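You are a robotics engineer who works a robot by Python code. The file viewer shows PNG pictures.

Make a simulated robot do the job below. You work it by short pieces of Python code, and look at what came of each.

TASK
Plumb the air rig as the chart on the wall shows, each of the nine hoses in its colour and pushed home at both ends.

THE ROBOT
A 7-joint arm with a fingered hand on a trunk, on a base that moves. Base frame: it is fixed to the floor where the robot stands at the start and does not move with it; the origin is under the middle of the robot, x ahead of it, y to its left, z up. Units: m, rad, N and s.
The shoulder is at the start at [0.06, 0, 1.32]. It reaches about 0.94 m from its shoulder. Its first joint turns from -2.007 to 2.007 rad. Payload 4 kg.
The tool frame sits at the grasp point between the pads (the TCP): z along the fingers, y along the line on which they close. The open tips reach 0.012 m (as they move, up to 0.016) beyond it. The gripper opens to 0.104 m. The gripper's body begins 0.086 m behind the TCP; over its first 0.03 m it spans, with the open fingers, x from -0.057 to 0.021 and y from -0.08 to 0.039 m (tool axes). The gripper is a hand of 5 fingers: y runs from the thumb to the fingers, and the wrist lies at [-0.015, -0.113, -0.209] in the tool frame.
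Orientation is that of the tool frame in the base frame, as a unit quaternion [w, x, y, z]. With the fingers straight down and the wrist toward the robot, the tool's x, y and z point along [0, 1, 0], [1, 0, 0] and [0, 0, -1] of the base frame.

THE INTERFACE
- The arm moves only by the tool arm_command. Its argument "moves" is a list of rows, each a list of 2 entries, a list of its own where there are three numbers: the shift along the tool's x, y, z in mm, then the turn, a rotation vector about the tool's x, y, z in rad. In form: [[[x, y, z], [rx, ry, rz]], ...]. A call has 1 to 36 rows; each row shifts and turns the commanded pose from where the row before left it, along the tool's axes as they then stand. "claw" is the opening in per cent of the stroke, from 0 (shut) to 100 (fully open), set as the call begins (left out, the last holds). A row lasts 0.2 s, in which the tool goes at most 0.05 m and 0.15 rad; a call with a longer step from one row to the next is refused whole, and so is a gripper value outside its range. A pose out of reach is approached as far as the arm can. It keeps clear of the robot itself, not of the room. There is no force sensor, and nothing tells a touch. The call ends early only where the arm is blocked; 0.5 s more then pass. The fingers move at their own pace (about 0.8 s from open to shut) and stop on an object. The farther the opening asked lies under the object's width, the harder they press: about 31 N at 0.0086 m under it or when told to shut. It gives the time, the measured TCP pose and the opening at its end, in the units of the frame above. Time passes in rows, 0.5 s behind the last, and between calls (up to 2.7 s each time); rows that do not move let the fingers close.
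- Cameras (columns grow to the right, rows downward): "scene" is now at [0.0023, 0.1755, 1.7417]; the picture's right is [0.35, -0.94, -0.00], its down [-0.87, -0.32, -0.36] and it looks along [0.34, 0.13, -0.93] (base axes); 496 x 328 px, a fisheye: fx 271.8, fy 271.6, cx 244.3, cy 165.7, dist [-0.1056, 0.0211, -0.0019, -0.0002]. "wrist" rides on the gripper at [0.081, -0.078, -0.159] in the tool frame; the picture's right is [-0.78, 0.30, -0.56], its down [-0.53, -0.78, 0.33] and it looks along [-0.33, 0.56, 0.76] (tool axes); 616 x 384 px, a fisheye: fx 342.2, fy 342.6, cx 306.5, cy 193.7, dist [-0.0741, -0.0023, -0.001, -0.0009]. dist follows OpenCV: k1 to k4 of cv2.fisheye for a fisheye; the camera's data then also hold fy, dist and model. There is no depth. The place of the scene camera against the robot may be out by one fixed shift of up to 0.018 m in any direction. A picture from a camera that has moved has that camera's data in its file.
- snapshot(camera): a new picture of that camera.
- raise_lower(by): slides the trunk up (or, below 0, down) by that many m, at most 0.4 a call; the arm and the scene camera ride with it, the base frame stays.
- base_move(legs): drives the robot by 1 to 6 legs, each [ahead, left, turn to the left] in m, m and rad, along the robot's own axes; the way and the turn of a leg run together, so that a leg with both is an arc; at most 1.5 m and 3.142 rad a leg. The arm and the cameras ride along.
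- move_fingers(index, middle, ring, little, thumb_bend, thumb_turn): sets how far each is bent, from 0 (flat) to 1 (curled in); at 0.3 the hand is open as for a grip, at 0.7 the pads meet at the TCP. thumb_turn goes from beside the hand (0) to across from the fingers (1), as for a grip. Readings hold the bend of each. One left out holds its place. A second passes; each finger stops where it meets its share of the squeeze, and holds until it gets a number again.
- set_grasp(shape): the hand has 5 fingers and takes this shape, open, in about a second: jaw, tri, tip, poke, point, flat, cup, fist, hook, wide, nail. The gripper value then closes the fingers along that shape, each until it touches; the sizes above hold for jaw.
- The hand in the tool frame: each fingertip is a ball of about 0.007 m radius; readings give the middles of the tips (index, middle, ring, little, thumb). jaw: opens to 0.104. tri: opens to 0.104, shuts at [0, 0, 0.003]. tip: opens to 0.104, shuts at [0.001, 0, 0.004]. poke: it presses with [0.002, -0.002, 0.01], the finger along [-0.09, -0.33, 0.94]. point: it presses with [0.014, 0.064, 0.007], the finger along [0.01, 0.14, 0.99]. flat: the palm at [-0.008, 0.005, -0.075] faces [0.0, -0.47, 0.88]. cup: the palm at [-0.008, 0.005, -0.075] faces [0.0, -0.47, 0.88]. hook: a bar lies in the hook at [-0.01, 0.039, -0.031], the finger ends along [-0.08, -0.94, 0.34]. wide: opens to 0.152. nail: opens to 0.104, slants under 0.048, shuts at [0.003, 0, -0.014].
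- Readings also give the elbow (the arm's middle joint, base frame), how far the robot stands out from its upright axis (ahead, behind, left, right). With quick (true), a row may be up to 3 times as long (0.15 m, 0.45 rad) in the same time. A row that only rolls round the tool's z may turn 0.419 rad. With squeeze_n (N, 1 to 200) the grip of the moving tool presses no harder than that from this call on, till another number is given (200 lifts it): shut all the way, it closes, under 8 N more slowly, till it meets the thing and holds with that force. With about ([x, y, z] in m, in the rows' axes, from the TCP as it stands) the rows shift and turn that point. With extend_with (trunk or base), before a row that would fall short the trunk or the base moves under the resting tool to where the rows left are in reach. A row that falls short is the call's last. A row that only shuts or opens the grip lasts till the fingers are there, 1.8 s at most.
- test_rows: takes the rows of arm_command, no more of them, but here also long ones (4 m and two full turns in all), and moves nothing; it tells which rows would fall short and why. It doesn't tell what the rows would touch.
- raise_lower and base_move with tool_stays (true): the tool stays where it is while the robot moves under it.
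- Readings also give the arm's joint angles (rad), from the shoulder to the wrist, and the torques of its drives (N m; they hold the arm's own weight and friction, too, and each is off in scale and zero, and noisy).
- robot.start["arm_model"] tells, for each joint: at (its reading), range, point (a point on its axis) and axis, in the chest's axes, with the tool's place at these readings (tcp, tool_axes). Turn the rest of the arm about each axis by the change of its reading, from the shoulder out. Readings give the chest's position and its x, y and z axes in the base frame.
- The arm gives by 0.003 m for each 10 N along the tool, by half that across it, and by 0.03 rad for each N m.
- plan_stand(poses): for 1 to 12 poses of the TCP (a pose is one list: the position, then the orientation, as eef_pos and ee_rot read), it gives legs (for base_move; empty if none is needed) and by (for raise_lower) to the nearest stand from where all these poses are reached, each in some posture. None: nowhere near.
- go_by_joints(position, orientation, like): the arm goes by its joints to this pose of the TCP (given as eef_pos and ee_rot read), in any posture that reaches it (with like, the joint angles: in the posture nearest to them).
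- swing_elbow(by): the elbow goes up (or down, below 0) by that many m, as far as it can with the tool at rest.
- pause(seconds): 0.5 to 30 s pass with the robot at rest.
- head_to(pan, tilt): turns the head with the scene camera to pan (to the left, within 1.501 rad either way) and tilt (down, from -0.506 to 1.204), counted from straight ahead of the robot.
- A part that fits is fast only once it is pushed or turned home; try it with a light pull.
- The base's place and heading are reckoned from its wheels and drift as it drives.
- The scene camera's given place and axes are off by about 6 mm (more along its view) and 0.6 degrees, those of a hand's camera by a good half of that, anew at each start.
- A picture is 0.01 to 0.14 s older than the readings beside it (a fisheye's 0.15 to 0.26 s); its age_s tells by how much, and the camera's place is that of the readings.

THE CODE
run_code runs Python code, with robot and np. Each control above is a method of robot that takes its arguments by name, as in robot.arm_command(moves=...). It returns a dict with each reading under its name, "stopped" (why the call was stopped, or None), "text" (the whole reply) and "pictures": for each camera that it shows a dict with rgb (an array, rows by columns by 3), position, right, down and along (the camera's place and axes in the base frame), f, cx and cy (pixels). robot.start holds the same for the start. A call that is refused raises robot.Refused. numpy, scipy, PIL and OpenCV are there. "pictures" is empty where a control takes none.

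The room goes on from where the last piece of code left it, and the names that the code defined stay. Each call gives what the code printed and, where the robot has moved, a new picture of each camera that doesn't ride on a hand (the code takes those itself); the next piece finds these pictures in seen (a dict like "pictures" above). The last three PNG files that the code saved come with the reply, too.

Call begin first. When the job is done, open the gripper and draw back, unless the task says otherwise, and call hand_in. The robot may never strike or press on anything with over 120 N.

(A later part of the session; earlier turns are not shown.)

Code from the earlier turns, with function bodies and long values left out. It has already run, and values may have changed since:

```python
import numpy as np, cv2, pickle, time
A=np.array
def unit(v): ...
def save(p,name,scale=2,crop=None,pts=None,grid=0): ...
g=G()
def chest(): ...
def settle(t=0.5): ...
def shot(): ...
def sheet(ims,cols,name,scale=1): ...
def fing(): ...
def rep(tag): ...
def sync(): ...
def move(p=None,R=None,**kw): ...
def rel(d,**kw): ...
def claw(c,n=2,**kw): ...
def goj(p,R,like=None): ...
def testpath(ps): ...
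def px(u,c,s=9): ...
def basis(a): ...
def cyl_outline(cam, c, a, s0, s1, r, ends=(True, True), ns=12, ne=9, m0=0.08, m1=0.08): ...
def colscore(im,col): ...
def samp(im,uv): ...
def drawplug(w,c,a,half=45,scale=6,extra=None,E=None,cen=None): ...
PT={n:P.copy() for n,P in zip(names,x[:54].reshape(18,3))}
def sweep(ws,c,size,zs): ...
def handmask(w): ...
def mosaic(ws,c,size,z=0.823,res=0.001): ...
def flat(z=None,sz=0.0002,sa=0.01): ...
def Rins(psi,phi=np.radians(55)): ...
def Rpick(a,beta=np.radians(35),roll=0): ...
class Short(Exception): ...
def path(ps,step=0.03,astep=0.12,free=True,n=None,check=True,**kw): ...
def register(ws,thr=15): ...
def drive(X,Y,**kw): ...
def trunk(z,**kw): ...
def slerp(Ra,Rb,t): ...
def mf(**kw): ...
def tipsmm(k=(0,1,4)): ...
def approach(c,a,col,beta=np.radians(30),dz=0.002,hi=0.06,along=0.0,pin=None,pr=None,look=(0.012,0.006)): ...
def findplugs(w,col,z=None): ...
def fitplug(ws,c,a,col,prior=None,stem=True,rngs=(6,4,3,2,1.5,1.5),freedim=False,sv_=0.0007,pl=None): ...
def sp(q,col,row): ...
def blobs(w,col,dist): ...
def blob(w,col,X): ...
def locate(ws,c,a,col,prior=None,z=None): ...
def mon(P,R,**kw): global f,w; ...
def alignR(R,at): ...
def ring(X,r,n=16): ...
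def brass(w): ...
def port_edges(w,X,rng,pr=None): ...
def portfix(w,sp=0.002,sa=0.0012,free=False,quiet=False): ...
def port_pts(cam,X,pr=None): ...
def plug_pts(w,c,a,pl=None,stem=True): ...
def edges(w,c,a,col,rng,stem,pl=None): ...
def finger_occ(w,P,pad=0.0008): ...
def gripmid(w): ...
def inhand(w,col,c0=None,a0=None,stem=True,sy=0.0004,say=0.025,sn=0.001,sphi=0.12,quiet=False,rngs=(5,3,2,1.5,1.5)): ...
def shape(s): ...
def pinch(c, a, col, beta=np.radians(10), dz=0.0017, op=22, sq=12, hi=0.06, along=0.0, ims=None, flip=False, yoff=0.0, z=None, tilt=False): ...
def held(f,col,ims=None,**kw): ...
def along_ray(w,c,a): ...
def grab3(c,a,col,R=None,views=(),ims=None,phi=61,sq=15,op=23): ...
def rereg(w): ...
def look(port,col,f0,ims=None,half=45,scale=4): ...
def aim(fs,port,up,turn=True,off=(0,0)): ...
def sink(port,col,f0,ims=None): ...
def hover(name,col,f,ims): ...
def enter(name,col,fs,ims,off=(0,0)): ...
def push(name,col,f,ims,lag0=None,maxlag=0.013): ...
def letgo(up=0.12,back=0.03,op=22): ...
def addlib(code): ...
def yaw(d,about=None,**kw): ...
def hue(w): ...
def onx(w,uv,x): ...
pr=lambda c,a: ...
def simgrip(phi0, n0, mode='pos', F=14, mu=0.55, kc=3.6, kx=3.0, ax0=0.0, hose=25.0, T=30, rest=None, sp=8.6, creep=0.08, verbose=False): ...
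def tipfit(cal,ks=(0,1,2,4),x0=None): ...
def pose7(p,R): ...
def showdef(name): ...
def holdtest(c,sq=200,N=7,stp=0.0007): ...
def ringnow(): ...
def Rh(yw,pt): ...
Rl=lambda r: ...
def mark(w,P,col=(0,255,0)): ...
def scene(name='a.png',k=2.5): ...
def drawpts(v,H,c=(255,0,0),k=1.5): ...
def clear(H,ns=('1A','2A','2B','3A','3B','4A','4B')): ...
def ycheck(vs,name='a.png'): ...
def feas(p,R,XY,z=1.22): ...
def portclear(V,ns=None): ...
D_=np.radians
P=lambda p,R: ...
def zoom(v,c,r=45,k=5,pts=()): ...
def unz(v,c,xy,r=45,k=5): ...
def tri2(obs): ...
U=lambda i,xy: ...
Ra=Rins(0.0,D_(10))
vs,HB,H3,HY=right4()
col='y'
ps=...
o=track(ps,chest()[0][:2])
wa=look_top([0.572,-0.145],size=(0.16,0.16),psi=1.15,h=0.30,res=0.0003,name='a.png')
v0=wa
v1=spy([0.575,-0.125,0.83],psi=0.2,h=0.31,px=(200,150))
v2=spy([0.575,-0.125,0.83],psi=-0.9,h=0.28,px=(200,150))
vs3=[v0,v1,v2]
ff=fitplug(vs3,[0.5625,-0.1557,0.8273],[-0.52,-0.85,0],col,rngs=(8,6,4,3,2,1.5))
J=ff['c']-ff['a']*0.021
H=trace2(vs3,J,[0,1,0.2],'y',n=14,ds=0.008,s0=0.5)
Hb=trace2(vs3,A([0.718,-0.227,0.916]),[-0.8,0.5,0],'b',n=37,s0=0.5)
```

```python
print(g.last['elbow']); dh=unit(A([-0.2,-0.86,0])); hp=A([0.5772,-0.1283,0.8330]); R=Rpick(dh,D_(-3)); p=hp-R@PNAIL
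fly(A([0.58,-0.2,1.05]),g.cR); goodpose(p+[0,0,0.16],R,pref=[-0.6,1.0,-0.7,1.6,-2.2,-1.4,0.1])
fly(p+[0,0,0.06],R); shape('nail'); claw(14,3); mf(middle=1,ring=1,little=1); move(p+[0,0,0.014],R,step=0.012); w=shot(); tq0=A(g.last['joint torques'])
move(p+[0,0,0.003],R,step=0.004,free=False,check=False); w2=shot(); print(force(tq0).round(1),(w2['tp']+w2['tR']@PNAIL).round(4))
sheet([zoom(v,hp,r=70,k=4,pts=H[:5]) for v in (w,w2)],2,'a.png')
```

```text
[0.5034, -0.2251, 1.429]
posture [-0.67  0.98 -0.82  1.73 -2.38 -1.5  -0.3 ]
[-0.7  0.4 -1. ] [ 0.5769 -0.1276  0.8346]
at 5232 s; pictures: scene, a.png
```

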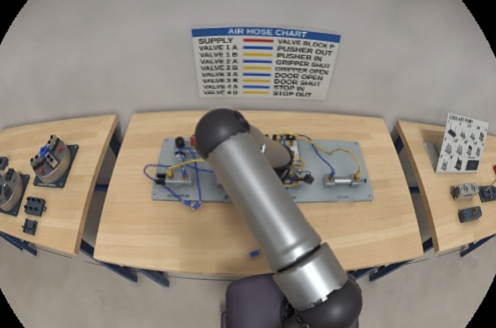

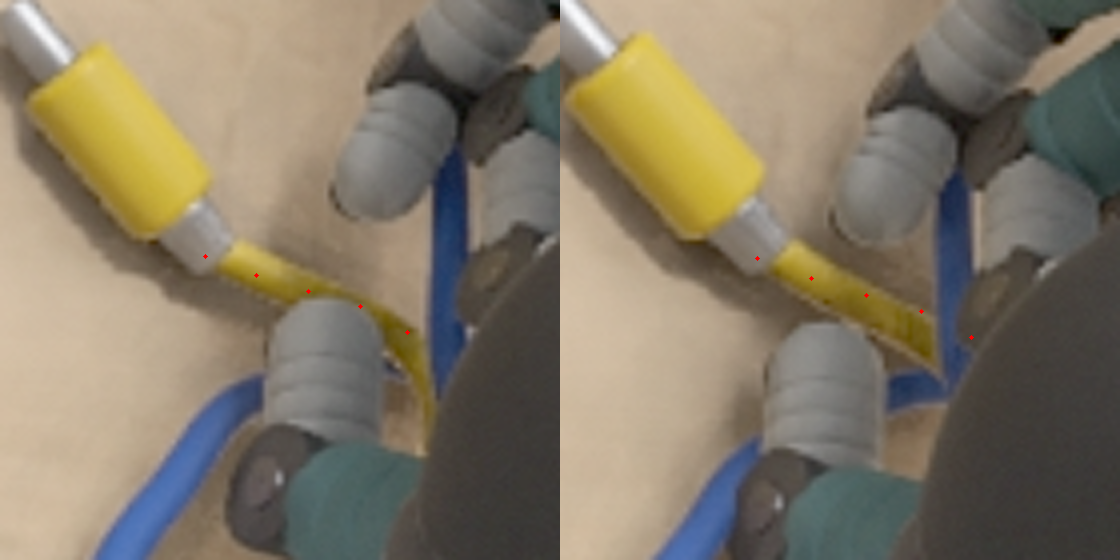

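```python
rel(dh*0.0015+[0,0,-0.0028],step=0.002,free=False,check=False); print(force(tq0).round(1)); w=shot()
claw(1.6,3,squeeze_n=200); print(tipsmm(),pinched()); w1_=shot(); rel([0,0,0.02],step=0.008,check=False); w2=shot(); print(tipsmm(),pinched())
sheet([zoom(v,v['tp']+v['tR']@PNAIL,r=70,k=4) for v in (w,w1_,w2)],3,'a.png')
```

```text
[-0.5 -0.1 -2.9]
[[4.2, 5.2, -13.7], [-9.1, -3.6, -49.3], [3.3, -11.5, -13.9]] True
[[4.3, 4.2, -13.4], [-8.0, -2.4, -58.3], [3.0, -9.8, -15.3]] True
at 5237 s; pictures: scene, a.png
```

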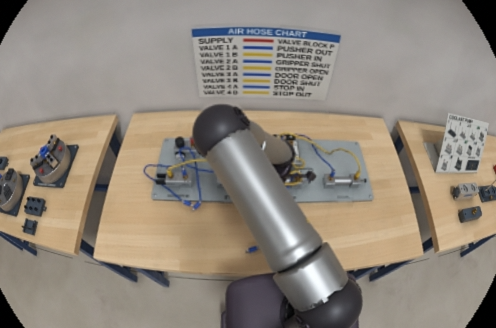

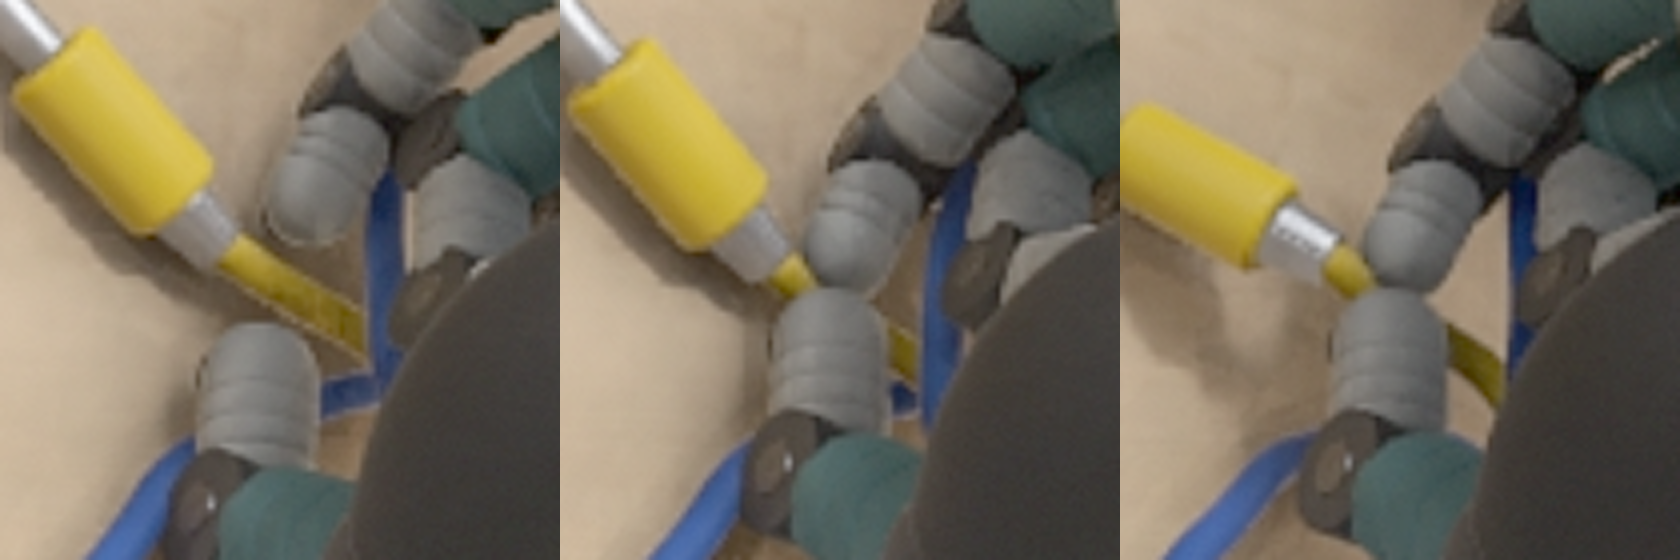

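```python
ok=softto([([0.575,-0.14,0.90],Rins(1.3,D_(10))),([0.58,-0.16,0.99],Rins(1.15,D_(40)))],lim=0.005); print(ok,tipsmm()); settle(1); ims=[]
try: f=findhang(col,ims); linkinfo(f,0.002)
except Short as e: print(e)
w=shot(); save(w,'b.png',1.5); scene('a.png',2); print(g.q.round(2))
```

```text
True [[4.3, 4.2, -13.4], [-8.0, -2.4, -58.3], [2.9, -10.3, -14.1]]
5250 top [ 15.4  -3.7 -15.1] dep 181.4 a [-0.01  0.03] fit 57 0.11 tip [ 0.5787 -0.169   0.9372]
link [11.1  0.2  0.3] len 11.1 angle 2
[-0.19  0.94 -0.62  1.84 -2.14 -1.57 -0.84]
at 5250 s; pictures: scene, b.png, a.png
```

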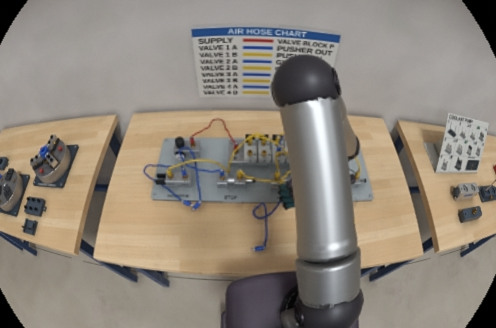

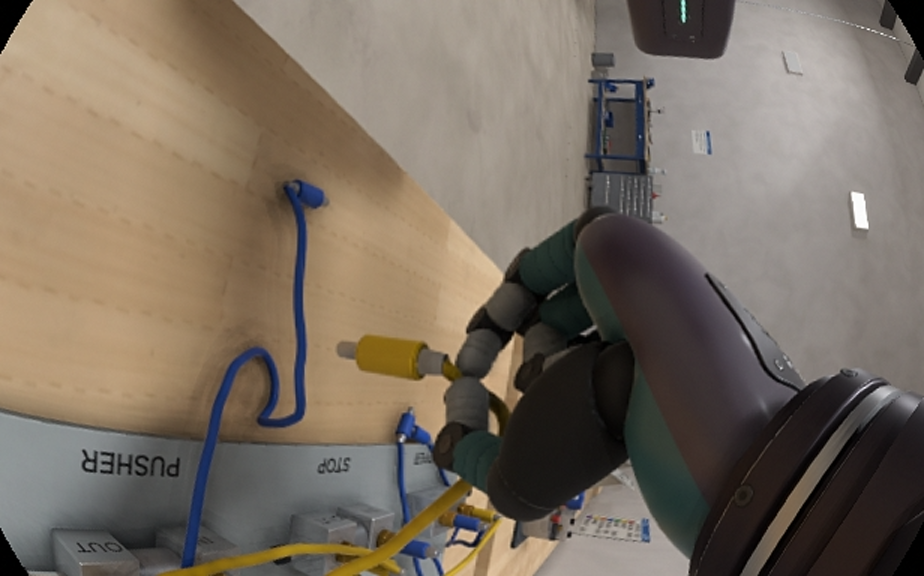

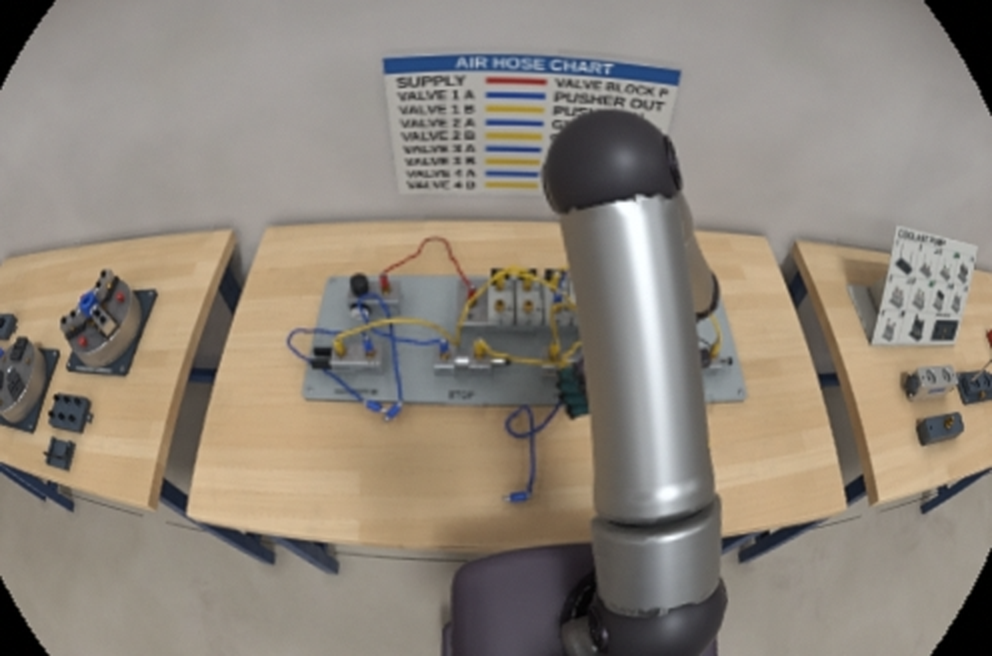

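```python
name='4B'; port=PT[name]; W=[]
for p in (([0.62,-0.18,1.09],Rins(0.95,D_(50))),([0.74,-0.21,1.10],Rins(0.8,D_(58))),([0.85,-0.22,1.07],Rins(0.7,D_(62)))):
    ok=softto([p],lim=0.005); settle(0.6); W.append(shot()['rgb']); print(ok,tipsmm((0,4)),g.q.round(2))
    if not ok: break
sheet(W,2,'b.png'); scene('a.png',2)
```

```text
True [[4.3, 4.2, -13.4], [2.9, -10.3, -14.1]] [-0.09  0.76 -0.67  1.82 -2.06 -1.74 -0.73]
True [[4.3, 4.2, -13.4], [2.9, -10.3, -14.1]] [ 0.09  0.92 -0.54  1.46 -1.84 -1.79 -0.56]
True [[4.3, 4.2, -13.4], [2.9, -10.3, -14.1]] [ 0.18  1.16 -0.44  1.05 -1.66 -1.72 -0.37]
at 5277 s; pictures: scene, b.png, a.png
```

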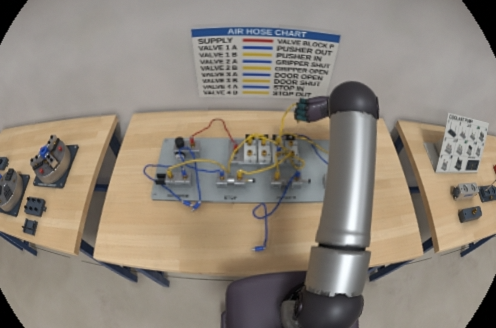

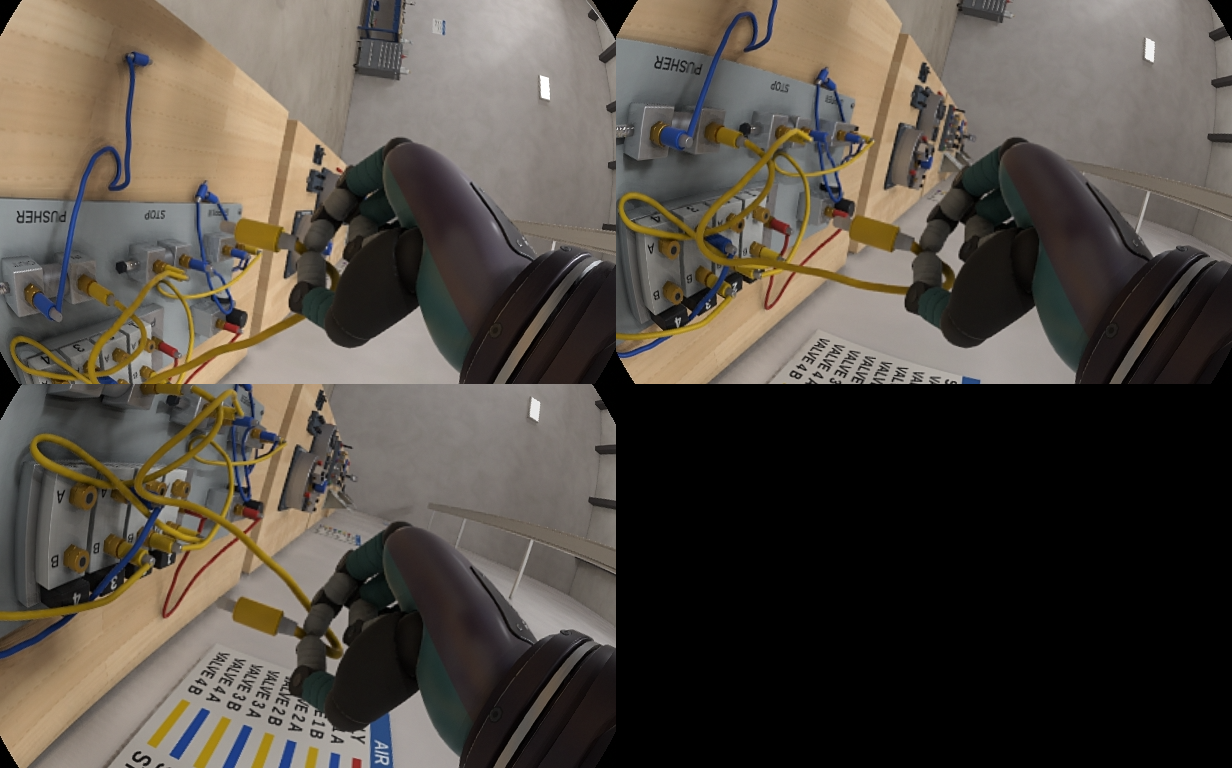

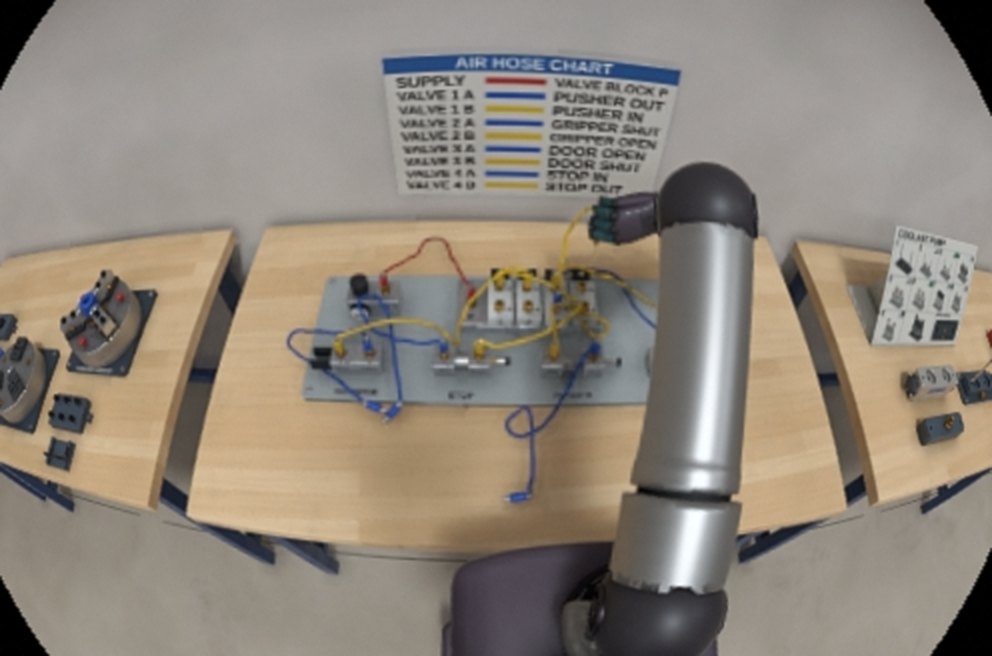

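```python
W=[]; R=Rins(0.7,D_(62))
for p in (port+[0.008,0.006,0.13],port+[0.004,0.004,0.09]):
    ok=softto([(p,R)],lim=0.005); settle(0.6); W.append(shot()['rgb']); print(ok,tipsmm((0,4)))
    if not ok: break
ims=[]; f=findhang(col,ims); linkinfo(f,0.002); deps=[f['dep']]; f=hang(col,f['top'],ims,fix=True,port=port,sa=0.05)
sheet(W,2,'b.png'); sheet(ims,3,'a.png')
```

```text
True [[4.3, 4.2, -13.4], [2.9, -10.3, -14.1]]
True [[4.3, 4.2, -13.4], [2.9, -10.3, -14.1]]
5289 top [ 14.9  -3.9 -13.1] dep 183.1 a [0.03 0.08] fit 57 0.13 tip [ 0.8684 -0.2161  0.9204]
link [10.5  0.   2.3] len 10.8 angle 12
5290 top [ 14.9  -4.  -13.3] dep 182.9 a [0.03 0.07] fit 57 0.12 tip [ 4.3  0.7 29.9]
at 5290 s; pictures: scene, b.png, a.png
```

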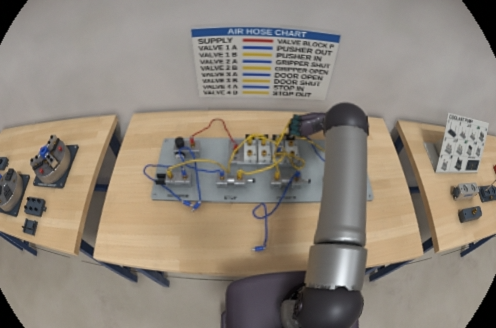

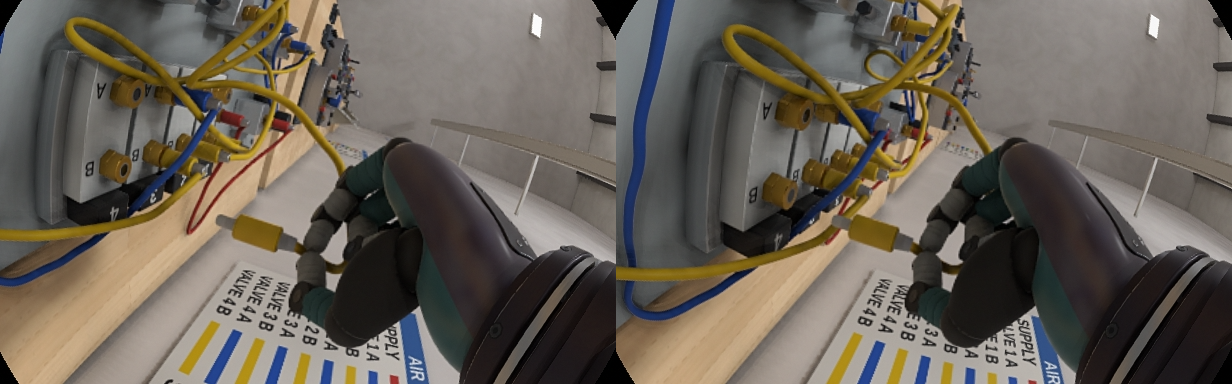

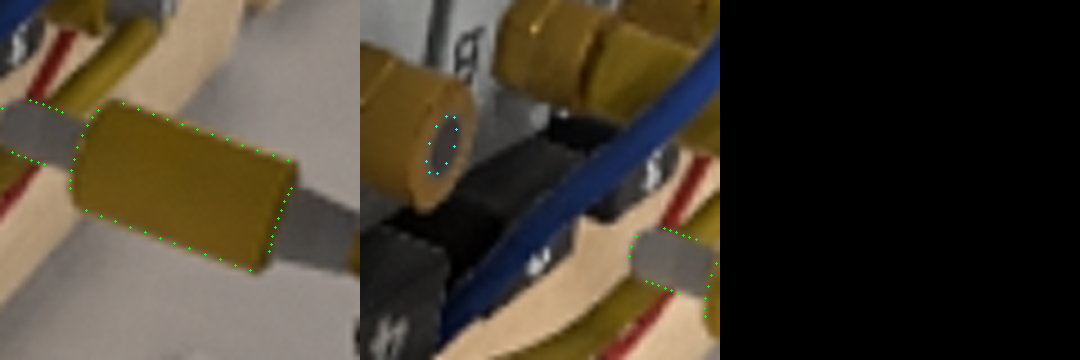

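```python
ims=[]; top=f['top']; T=g.cp+g.cR@top; Ra=Rins(0.7,D_(68)); Rb=Rins(0.7,D_(63))
path([(T-Ra@top,Ra),(T-Rb@top,Rb)],astep=0.04,free=False); settle(1); f=hang(col,top,ims,fix=True,port=port,sa=0.05); deps+=[f['dep']]
move(g.cp+(port+[0,0,0.008]-f['tip']-f['ray']*0.002),None,step=0.005,free=False); settle(1); f=hang(col,f['top'],ims,fix=True,port=port,sa=0.05)
try: f=enter4(name,col,f,ims,deps=deps,b=0.002,tries=4)
except Short as e: print(e)
sheet(ims[-10:],5,'a.png'); print(tipsmm())
```

```text
5293 top [ 14.9  -3.9 -13.1] dep 183.1 a [0.03 0.08] fit 57 0.17 tip [ 3.4  0.3 29.9]
5296 top [ 14.6  -3.3 -12.2] dep 184.2 a [0.03 0.06] fit 54 0.22 tip [ 0.9 -1.5  8.2]
  try 0 b 2.0 [ 0.4 -0.4  3.5] top [ 14.3  -3.  -11.5] a [0.02 0.04]
   ex 2.0 up -0.6 side 0.2 dep -0.1 da [0.05 0.03] F [ 0.  -0.1 -0.8]
   ex 4.5 up -1.8 side 0.3 dep 0.5 da [0.06 0.05] F [ 0.2  0.2 -3.1]
   ex 7.0 up -2.4 side 0.1 dep -0.9 da [0.05 0.04] F [ 0.3  0.1 -4.4]
   ex 9.5 up -4.1 side -0.1 dep -0.6 da [0.01 0.04] F [ 0.1 -0.  -4.5]
   ex 12.0 up -4.2 side 0.0 dep -1.8 da [-0.    0.02] F [ 0.1 -0.1 -6.5]
   ex 14.5 up -4.5 side 0.0 dep -1.5 da [ 0.   -0.01] F [ 1.1  0.7 -8.9]
IN 4B
[[3.1, 4.8, -13.2], [-8.0, -2.4, -58.3], [2.0, -10.3, -15.2]]
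at 5306 s; pictures: scene, a.png
```

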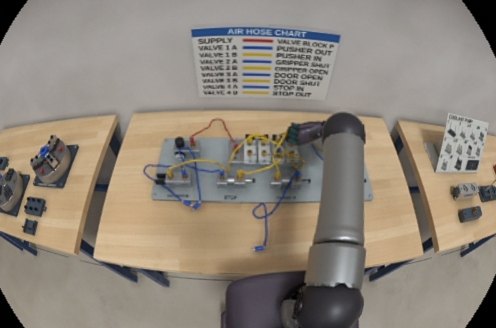

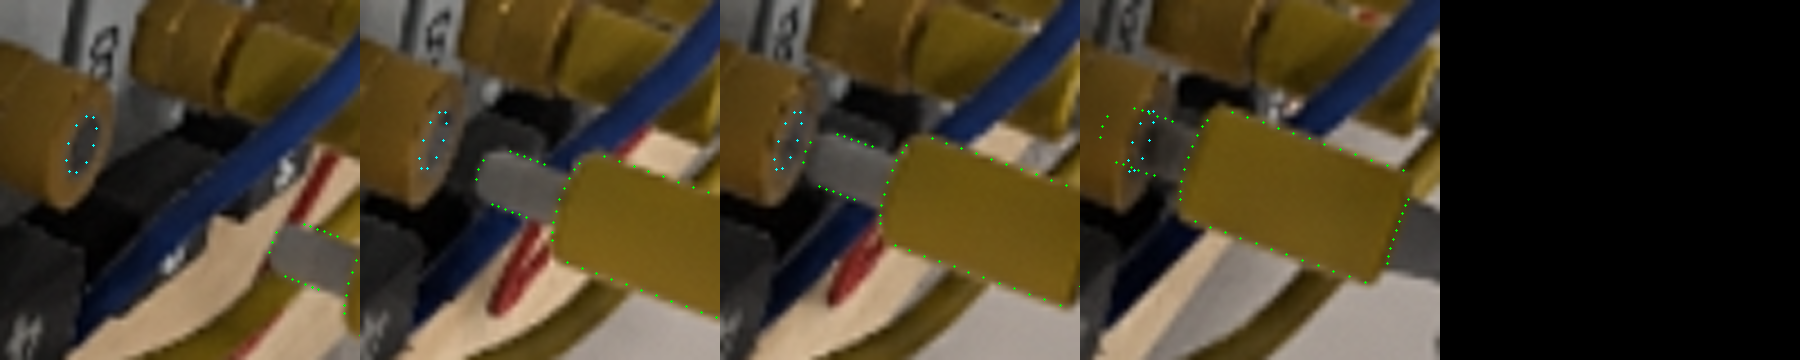

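```python
ims=[]
try: f=pushhose(name,col,f,ims,Fok=12,opn=24)
except Short as e: print(e)
sheet(ims[-5:],5,'a.png'); print(tipsmm()); save(shot(),'b.png',1.5)
```

```text
5306 gap 6.4 scan 7.2 dz 1.0 a [0.01 0.02] fit 40 49 grip-c [ 4.5  4.7 28.2] tq -18.35
5309 gap 5.1 scan 5.6 dz 1.0 a [0.03 0.02] fit 40 50 grip-c [ 3.4  4.  28. ] tq -18.11
   F [ 0.2  0.6 -8.6]
5311 gap 4.3 scan 4.6 dz 0.8 a [0.05 0.02] fit 40 51 grip-c [ 2.6  4.2 27.6] tq -16.97
   F [  0.7   0.3 -10.5]
5313 gap 1.9 scan 1.6 dz 0.4 a [0.1  0.15] fit 42 42 grip-c [ 2.5  4.4 27.2] tq -18.25
   F [-0.2  0.7 -8.4]
5315 gap 1.4 scan 1.0 dz 0.6 a [0.08 0.18] fit 37 42 grip-c [ 3.3  4.3 26.3] tq -15.78
   F [  0.5  -0.3 -12.6]
5319 gap 1.7 scan 1.4 dz -0.2 a [0.06 0.11] fit 38 47 grip-c [-24.5 -16.5  58.8] tq -22.74
4B HOME
[[1.7, 20.2, -13.6], [-7.8, -4.1, -46.8], [1.5, -19.5, -14.4]]
at 5319 s; pictures: scene, a.png, b.png
```

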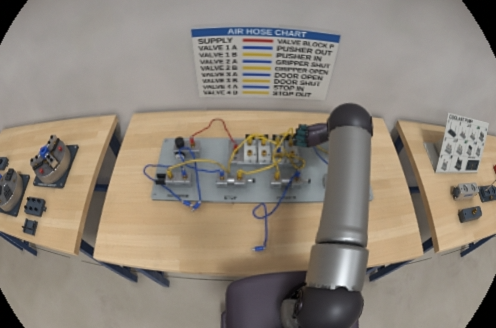

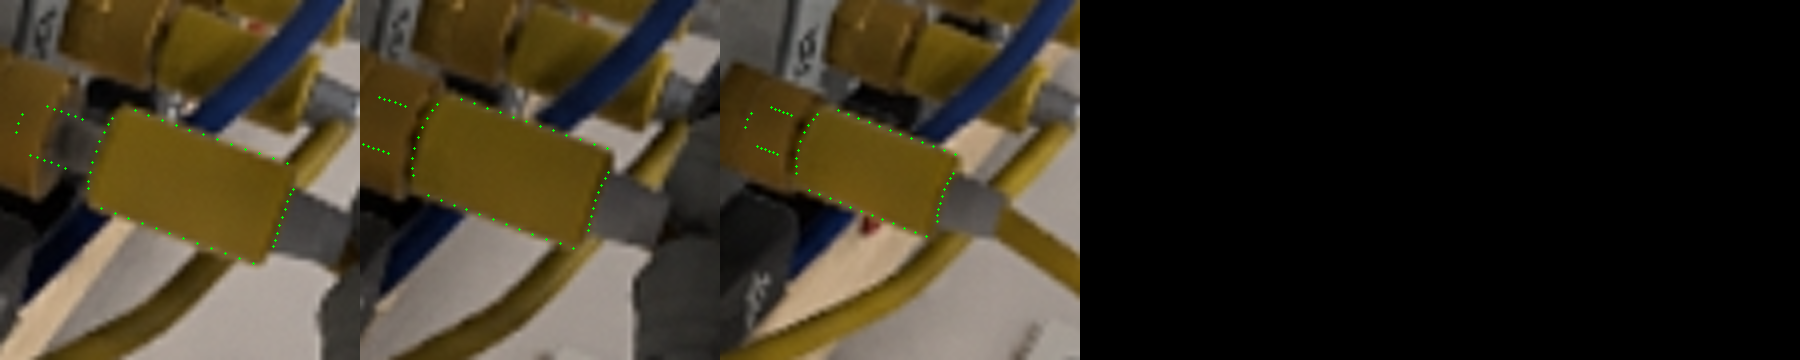

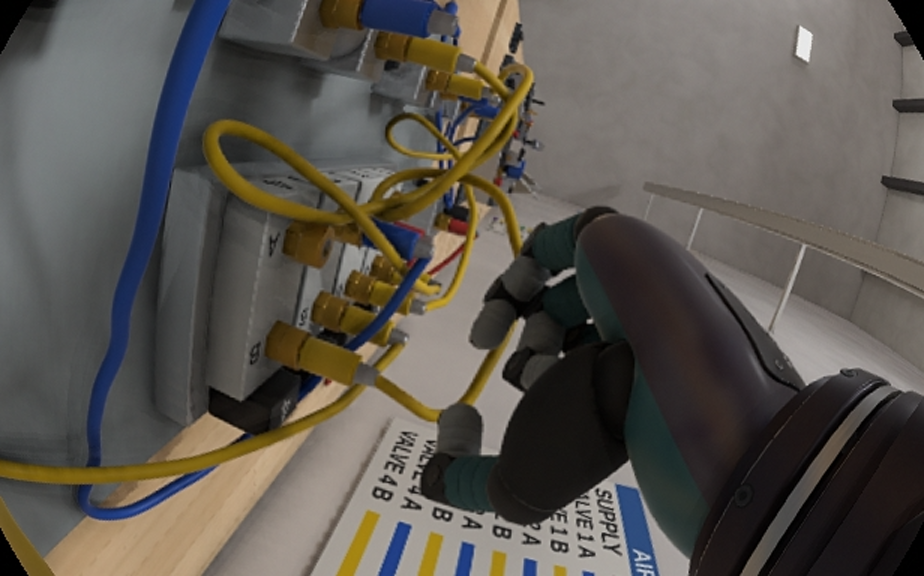

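```python
move(g.cp-g.cR[:,2]*0.03+[0,0,0.02],None,step=0.012,check=False); rel([0,0,0.10],check=False,step=0.02)
addlib('''
def block4(name='a.png',z=1.09,hoses=()):
    vs=[]
    for psi,X,Y,ph in ((0.9,0.85,-0.13,28),(0.1,0.84,-0.18,22),(-0.9,0.82,-0.16,25),(-1.7,0.78,-0.20,22)):
        try: fly(A([X,Y,z]),Rins(psi,np.radians(ph))); vs.append(portfix(shot(),quiet=True))
        except Short as e: print('skip',psi,str(e)[:60])
    Hs=[]
    for n,d0,col,k in hoses:
        H=trace2(vs,PT[n]+[0,0,0.0335],d0,col,n=k,s0=0.7); Hs.append(H); print(n,near(H,[m for m in names if m not in DONE]))
    sheet([drawpts(v,np.vstack(Hs+[A([PT[m] for m in names if m not in DONE])])) for v in vs],2,name); return vs,Hs
''')
vs,Hs=block4(hoses=[('4B',[0.4,0.2,0.8],'y',30)]); print(Hs[0].round(3).tolist())
```

```text
4B 1A [] | 2A ['48 [-35, -33, 57]'] | 4A ['48 [48, 0, 33]', '35 [19, 30, 84]', '10 [-10, 1, -4]']
[[0.863, -0.218, 0.924], [0.868, -0.217, 0.935], [0.871, -0.215, 0.946], [0.872, -0.212, 0.958], [0.866, -0.207, 0.967], [0.856, -0.201, 0.969], [0.846, -0.195, 0.973], [0.836, -0.189, 0.974], [0.825, -0.183, 0.975], [0.816, -0.176, 0.975], [0.806, -0.169, 0.972], [0.797, -0.163, 0.967], [0.789, -0.156, 0.962], [0.783, -0.149, 0.953], [0.779, -0.144, 0.943], [0.776, -0.144, 0.932], [0.779, -0.15, 0.922], [0.787, -0.155, 0.914], [0.794, -0.162, 0.907], [0.8, -0.171, 0.901], [0.804, -0.18, 0.894], [0.806, -0.19, 0.888], [0.806, -0.202, 0.887], [0.805, -0.214, 0.887], [0.803, -0.226, 0.885], [0.8, -0.237, 0.882], [0.797, -0.248, 0.88], [0.793, -0.259, 0.876], [0.786, -0.263, 0.867], [0.783, -0.263, 0.855], [0.78, -0.258, 0.845]]
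at 5332 s; pictures: scene, a.png
```

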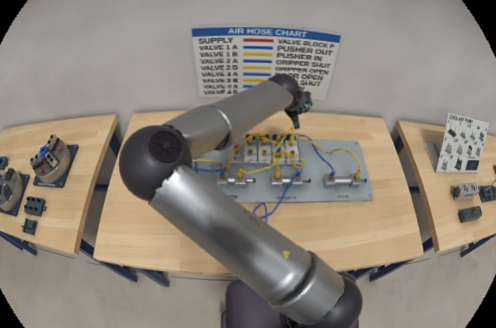

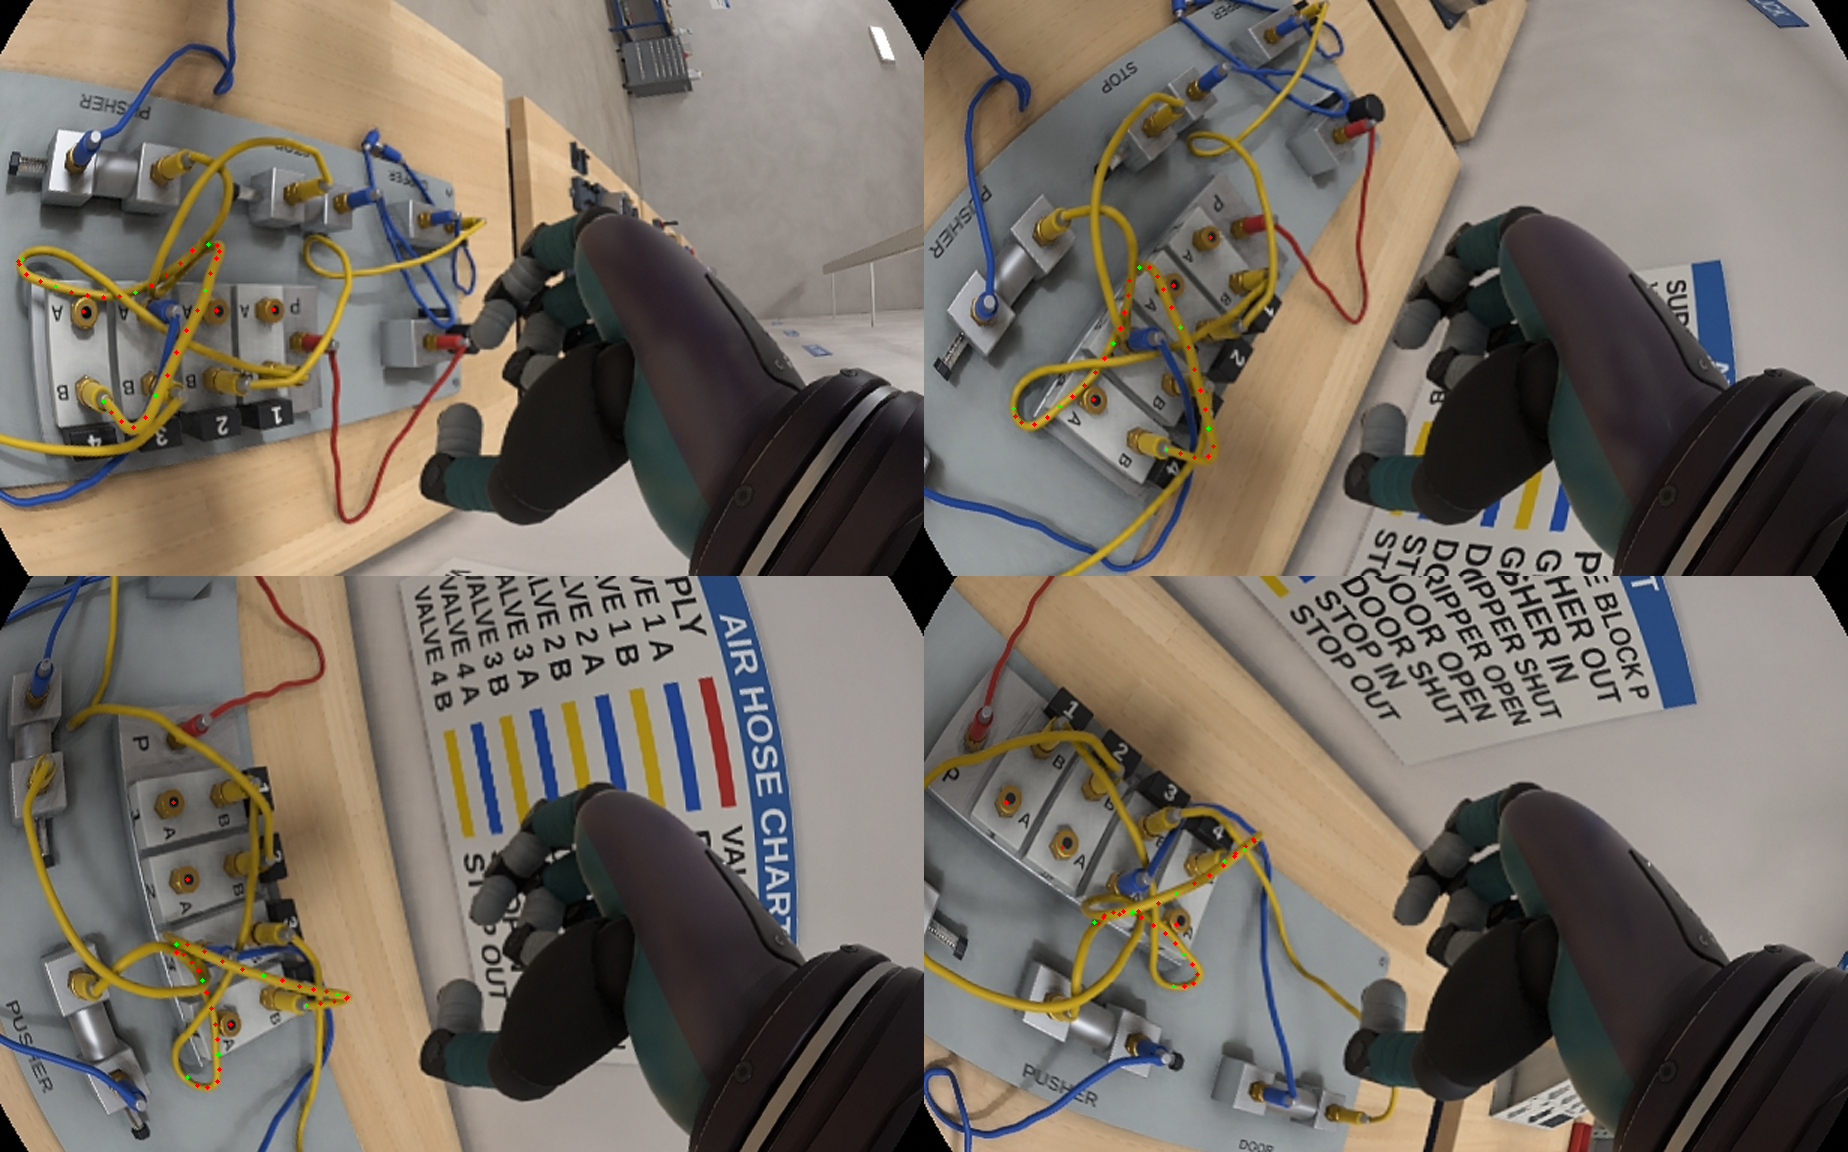

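```python
col='b'; fly(A([0.68,-0.02,1.13]),Rins(-0.6,0.1))
ps=[([0.652,0.113,0.838],Rins(0.22,D_(-15))),([0.56,0.09,0.95],Rins(0.2,D_(20))),([0.56,-0.08,1.03],Rins(0.4,D_(40))),([0.70,-0.2,1.08],Rins(0.7,D_(52))),(PT['4A']+[0,0,0.12],Rins(0.9,D_(57))),(PT['4A']+[0,0,0.04],Rins(0.9,D_(57)))]
o=track(ps,chest()[0][:2]); print([(m,a.round(1).tolist(),b.round(1).tolist()) for m,a,b in o[:3]])
goodpose(A([0.62,0.08,1.10]),Rins(0.0,0.0),pref=o[0][1])
v0=look_top([0.645,0.125],size=(0.2,0.16),psi=-0.7,h=0.28,res=0.0003,name='a.png'); print(g.cp)
rel([0,0,0.05]); v1=spy([0.645,0.125,0.83],psi=0.25,h=0.33,px=(220,170)); print(g.cp)
vs3=[v0,v1]; ff=fitplug(vs3,[0.624,0.122,0.828],[-0.83,0.56,-0.05],col,rngs=(8,6,4,3,2,1.5)); J=ff['c']-ff['a']*0.021; print(ff['c'],ff['a'],ff['n'],J)
H=trace2(vs3,J,[1,0.2,0.1],'b',n=10,ds=0.008,s0=0.4); print(H.round(3).tolist())
sheet([zoom(v,J,r=70,k=4,pts=H) for v in vs3],2,'b.png')
```

```text
[(0.27, [-0.6, 1.4, -0.4, 1.2, -1.9, -1.2, 1.1], [0.3, 1.4, -0.2, 0.9, -2.0, -1.7, -0.5]), (0.1, [0.1, 1.5, 0.8, 1.2, -0.3, 0.8, -1.3], [0.8, 1.9, 1.7, 0.9, -0.8, 1.5, -2.9]), (0.09, [-0.1, 1.4, 0.4, 1.2, 0.3, 0.8, -1.7], [0.8, 1.9, 1.7, 0.9, -0.8, 1.5, -2.9])]
posture [-0.54  0.47 -0.23  1.8  -2.17 -0.89  1.28]
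[0.6311 0.0213 0.9462]
[0.7232 0.0228 0.9957]
[0.6243 0.1214 0.8312] [-0.7658  0.6301 -0.1282] 114 [0.6404 0.1082 0.8339]
[[0.64, 0.108, 0.834], [0.648, 0.11, 0.836], [0.656, 0.112, 0.837], [0.663, 0.112, 0.839], [0.671, 0.113, 0.841], [0.679, 0.115, 0.842], [0.687, 0.117, 0.843], [0.694, 0.119, 0.843], [0.702, 0.121, 0.844], [0.71, 0.123, 0.845], [0.717, 0.125, 0.846]]
at 5343 s; pictures: scene, a.png, b.png
```

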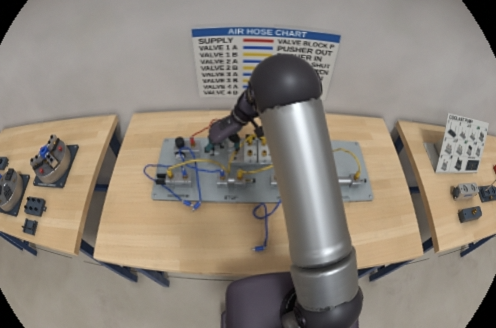

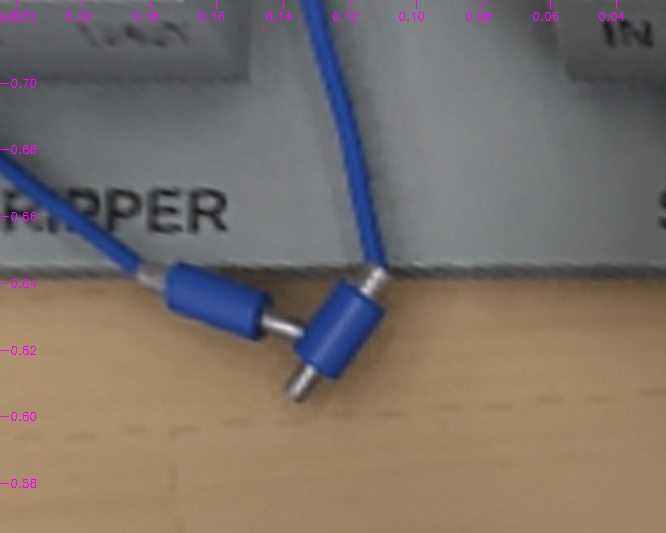

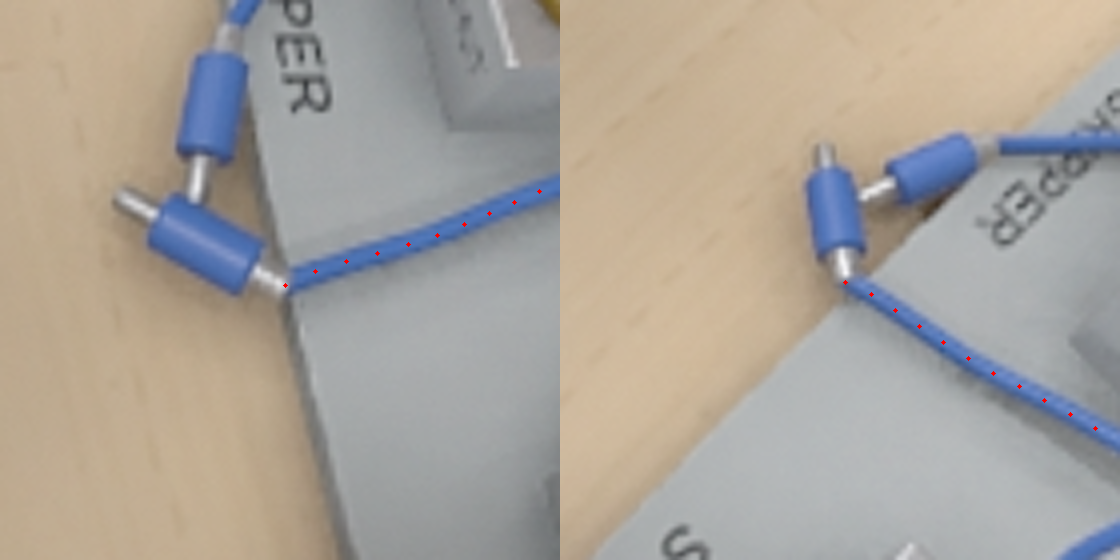

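```python
d=unit(A([-0.99,-0.14,0])); hp=A([0.6518,0.1108,0.8373]); R=npinch(hp,d,beta=3,op=16,hi=0.06); print(pinched(),g.p)
rel([0,0,0.02],step=0.01,check=False); w=shot(); sheet([g.wpre['rgb'],w['rgb']],2,'a.png'); print(tipsmm(),pinched())
```

```text
touch after 8 mm, F -2.4, z 0.8232
npinch gap 18.6 [[5.1, 3.3, -14.1], [-8.3, -4.0, -46.6], [3.1, -15.3, -14.5]]
True [0.6532 0.1142 0.8231]
[[4.4, 2.0, -13.7], [-8.4, -2.8, -57.6], [3.3, -12.4, -13.8]] True
at 5356 s; pictures: scene, a.png
```

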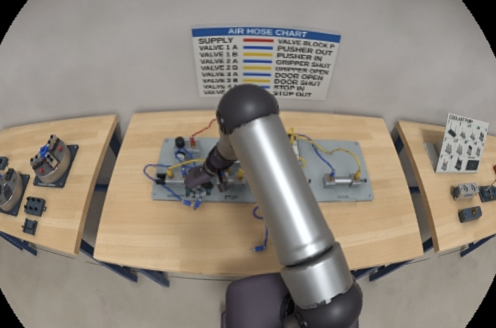

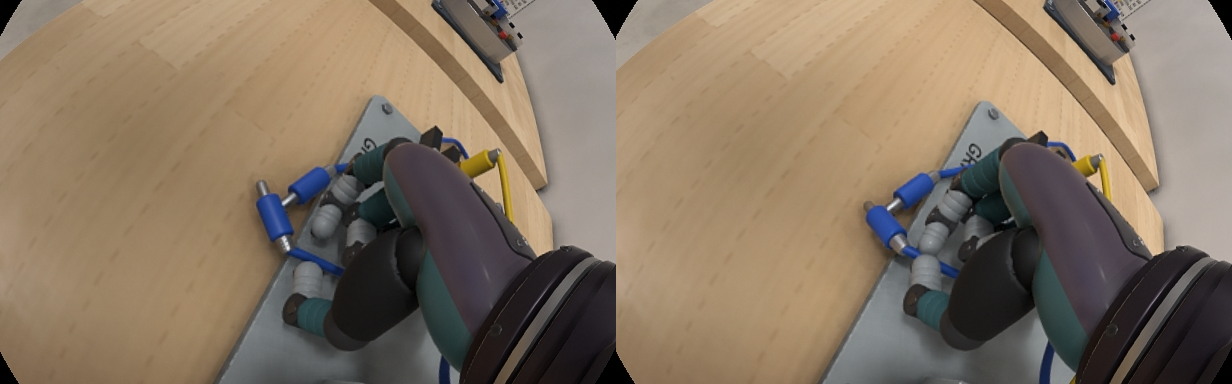

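```python
W=[]
for p in (([0.62,0.105,0.91],Rins(0.1,D_(15))),([0.54,0.09,0.94],Rins(0.0,D_(30))),([0.49,0.07,0.96],Rins(-0.2,D_(35)))):
    ok=softto([p],lim=0.0042); settle(0.6); W.append(shot()['rgb']); print(ok,tipsmm((0,4)),g.q.round(2))
    if not ok: break
sheet(W,2,'b.png'); scene('a.png',2)
```

```text
True [[4.4, 2.0, -13.7], [3.3, -12.4, -13.8]] [-0.32  0.93  0.15  1.86 -1.41 -0.42  0.12]
True [[4.4, 2.0, -13.7], [3.3, -12.4, -13.8]] [-0.69  0.8  -0.07  2.27 -0.4  -0.75 -0.66]
True [[4.4, 2.0, -13.7], [3.3, -12.4, -13.8]] [-0.94  0.74 -0.08  2.46  0.09 -0.91 -0.78]
at 5375 s; pictures: scene, b.png, a.png
```

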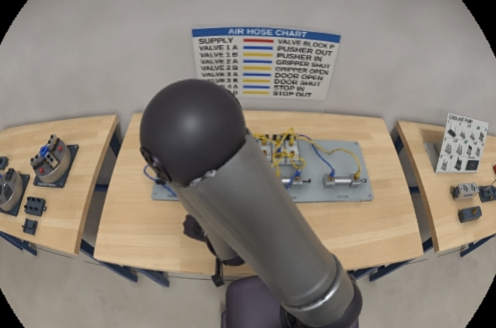

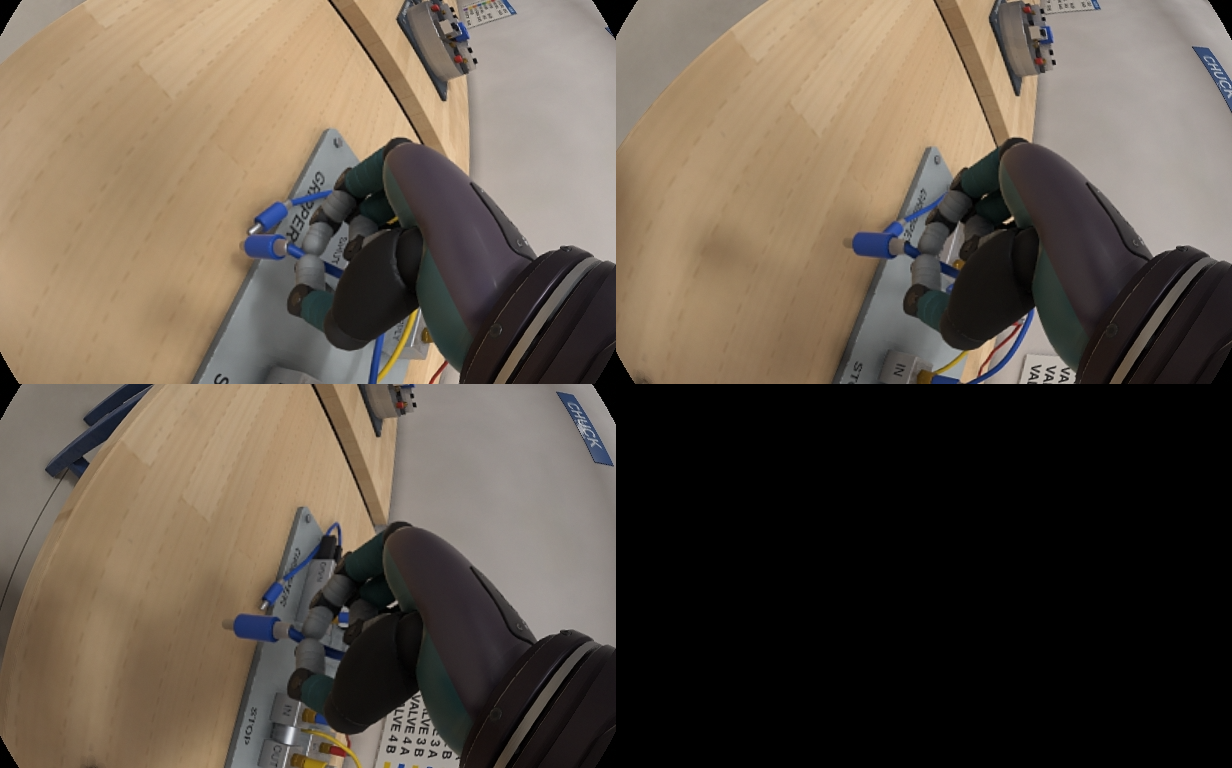

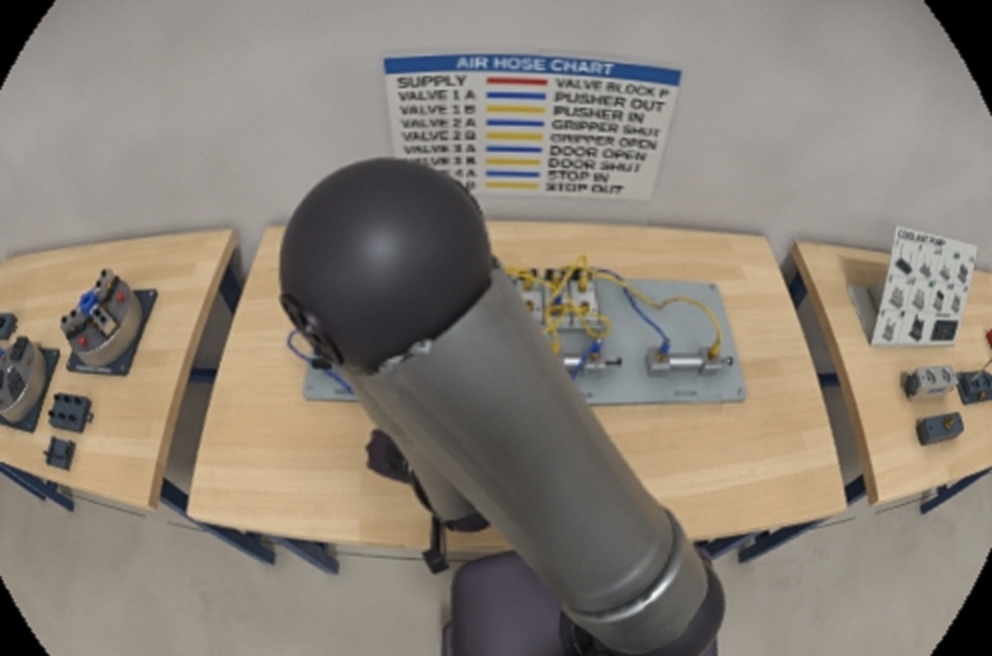

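```python
W=[]
ps=(([0.54,0.01,1.02],Rins(0.2,D_(38))),([0.59,-0.09,1.06],Rins(0.7,D_(45))))
t=testpath([P(*p) for p in ps+(([0.72,-0.19,1.10],Rins(0.9,D_(55))),(PT['4A']+[0,0,0.12],Rins(0.9,D_(60))),(PT['4A']+[0,0,0.04],Rins(0.9,D_(60))))]); print(t)
for p in ps:
    ok=softto([p],lim=0.0048); settle(0.6); W.append(shot()['rgb']); print(ok,tipsmm((0,4)),g.q.round(2))
    if not ok: break
sheet(W,2,'b.png'); scene('a.png',2)
```

```text
(True, 'every row is in reach')
True [[3.2, 2.5, -13.3], [3.3, -12.4, -13.8]] [-0.49  0.52 -0.22  2.44 -0.96 -0.84 -0.63]
True [[3.2, 2.5, -13.3], [3.2, -11.2, -14.2]] [-0.14  0.58 -0.4   2.11 -1.87 -1.28 -0.56]
at 5391 s; pictures: scene, b.png, a.png
```

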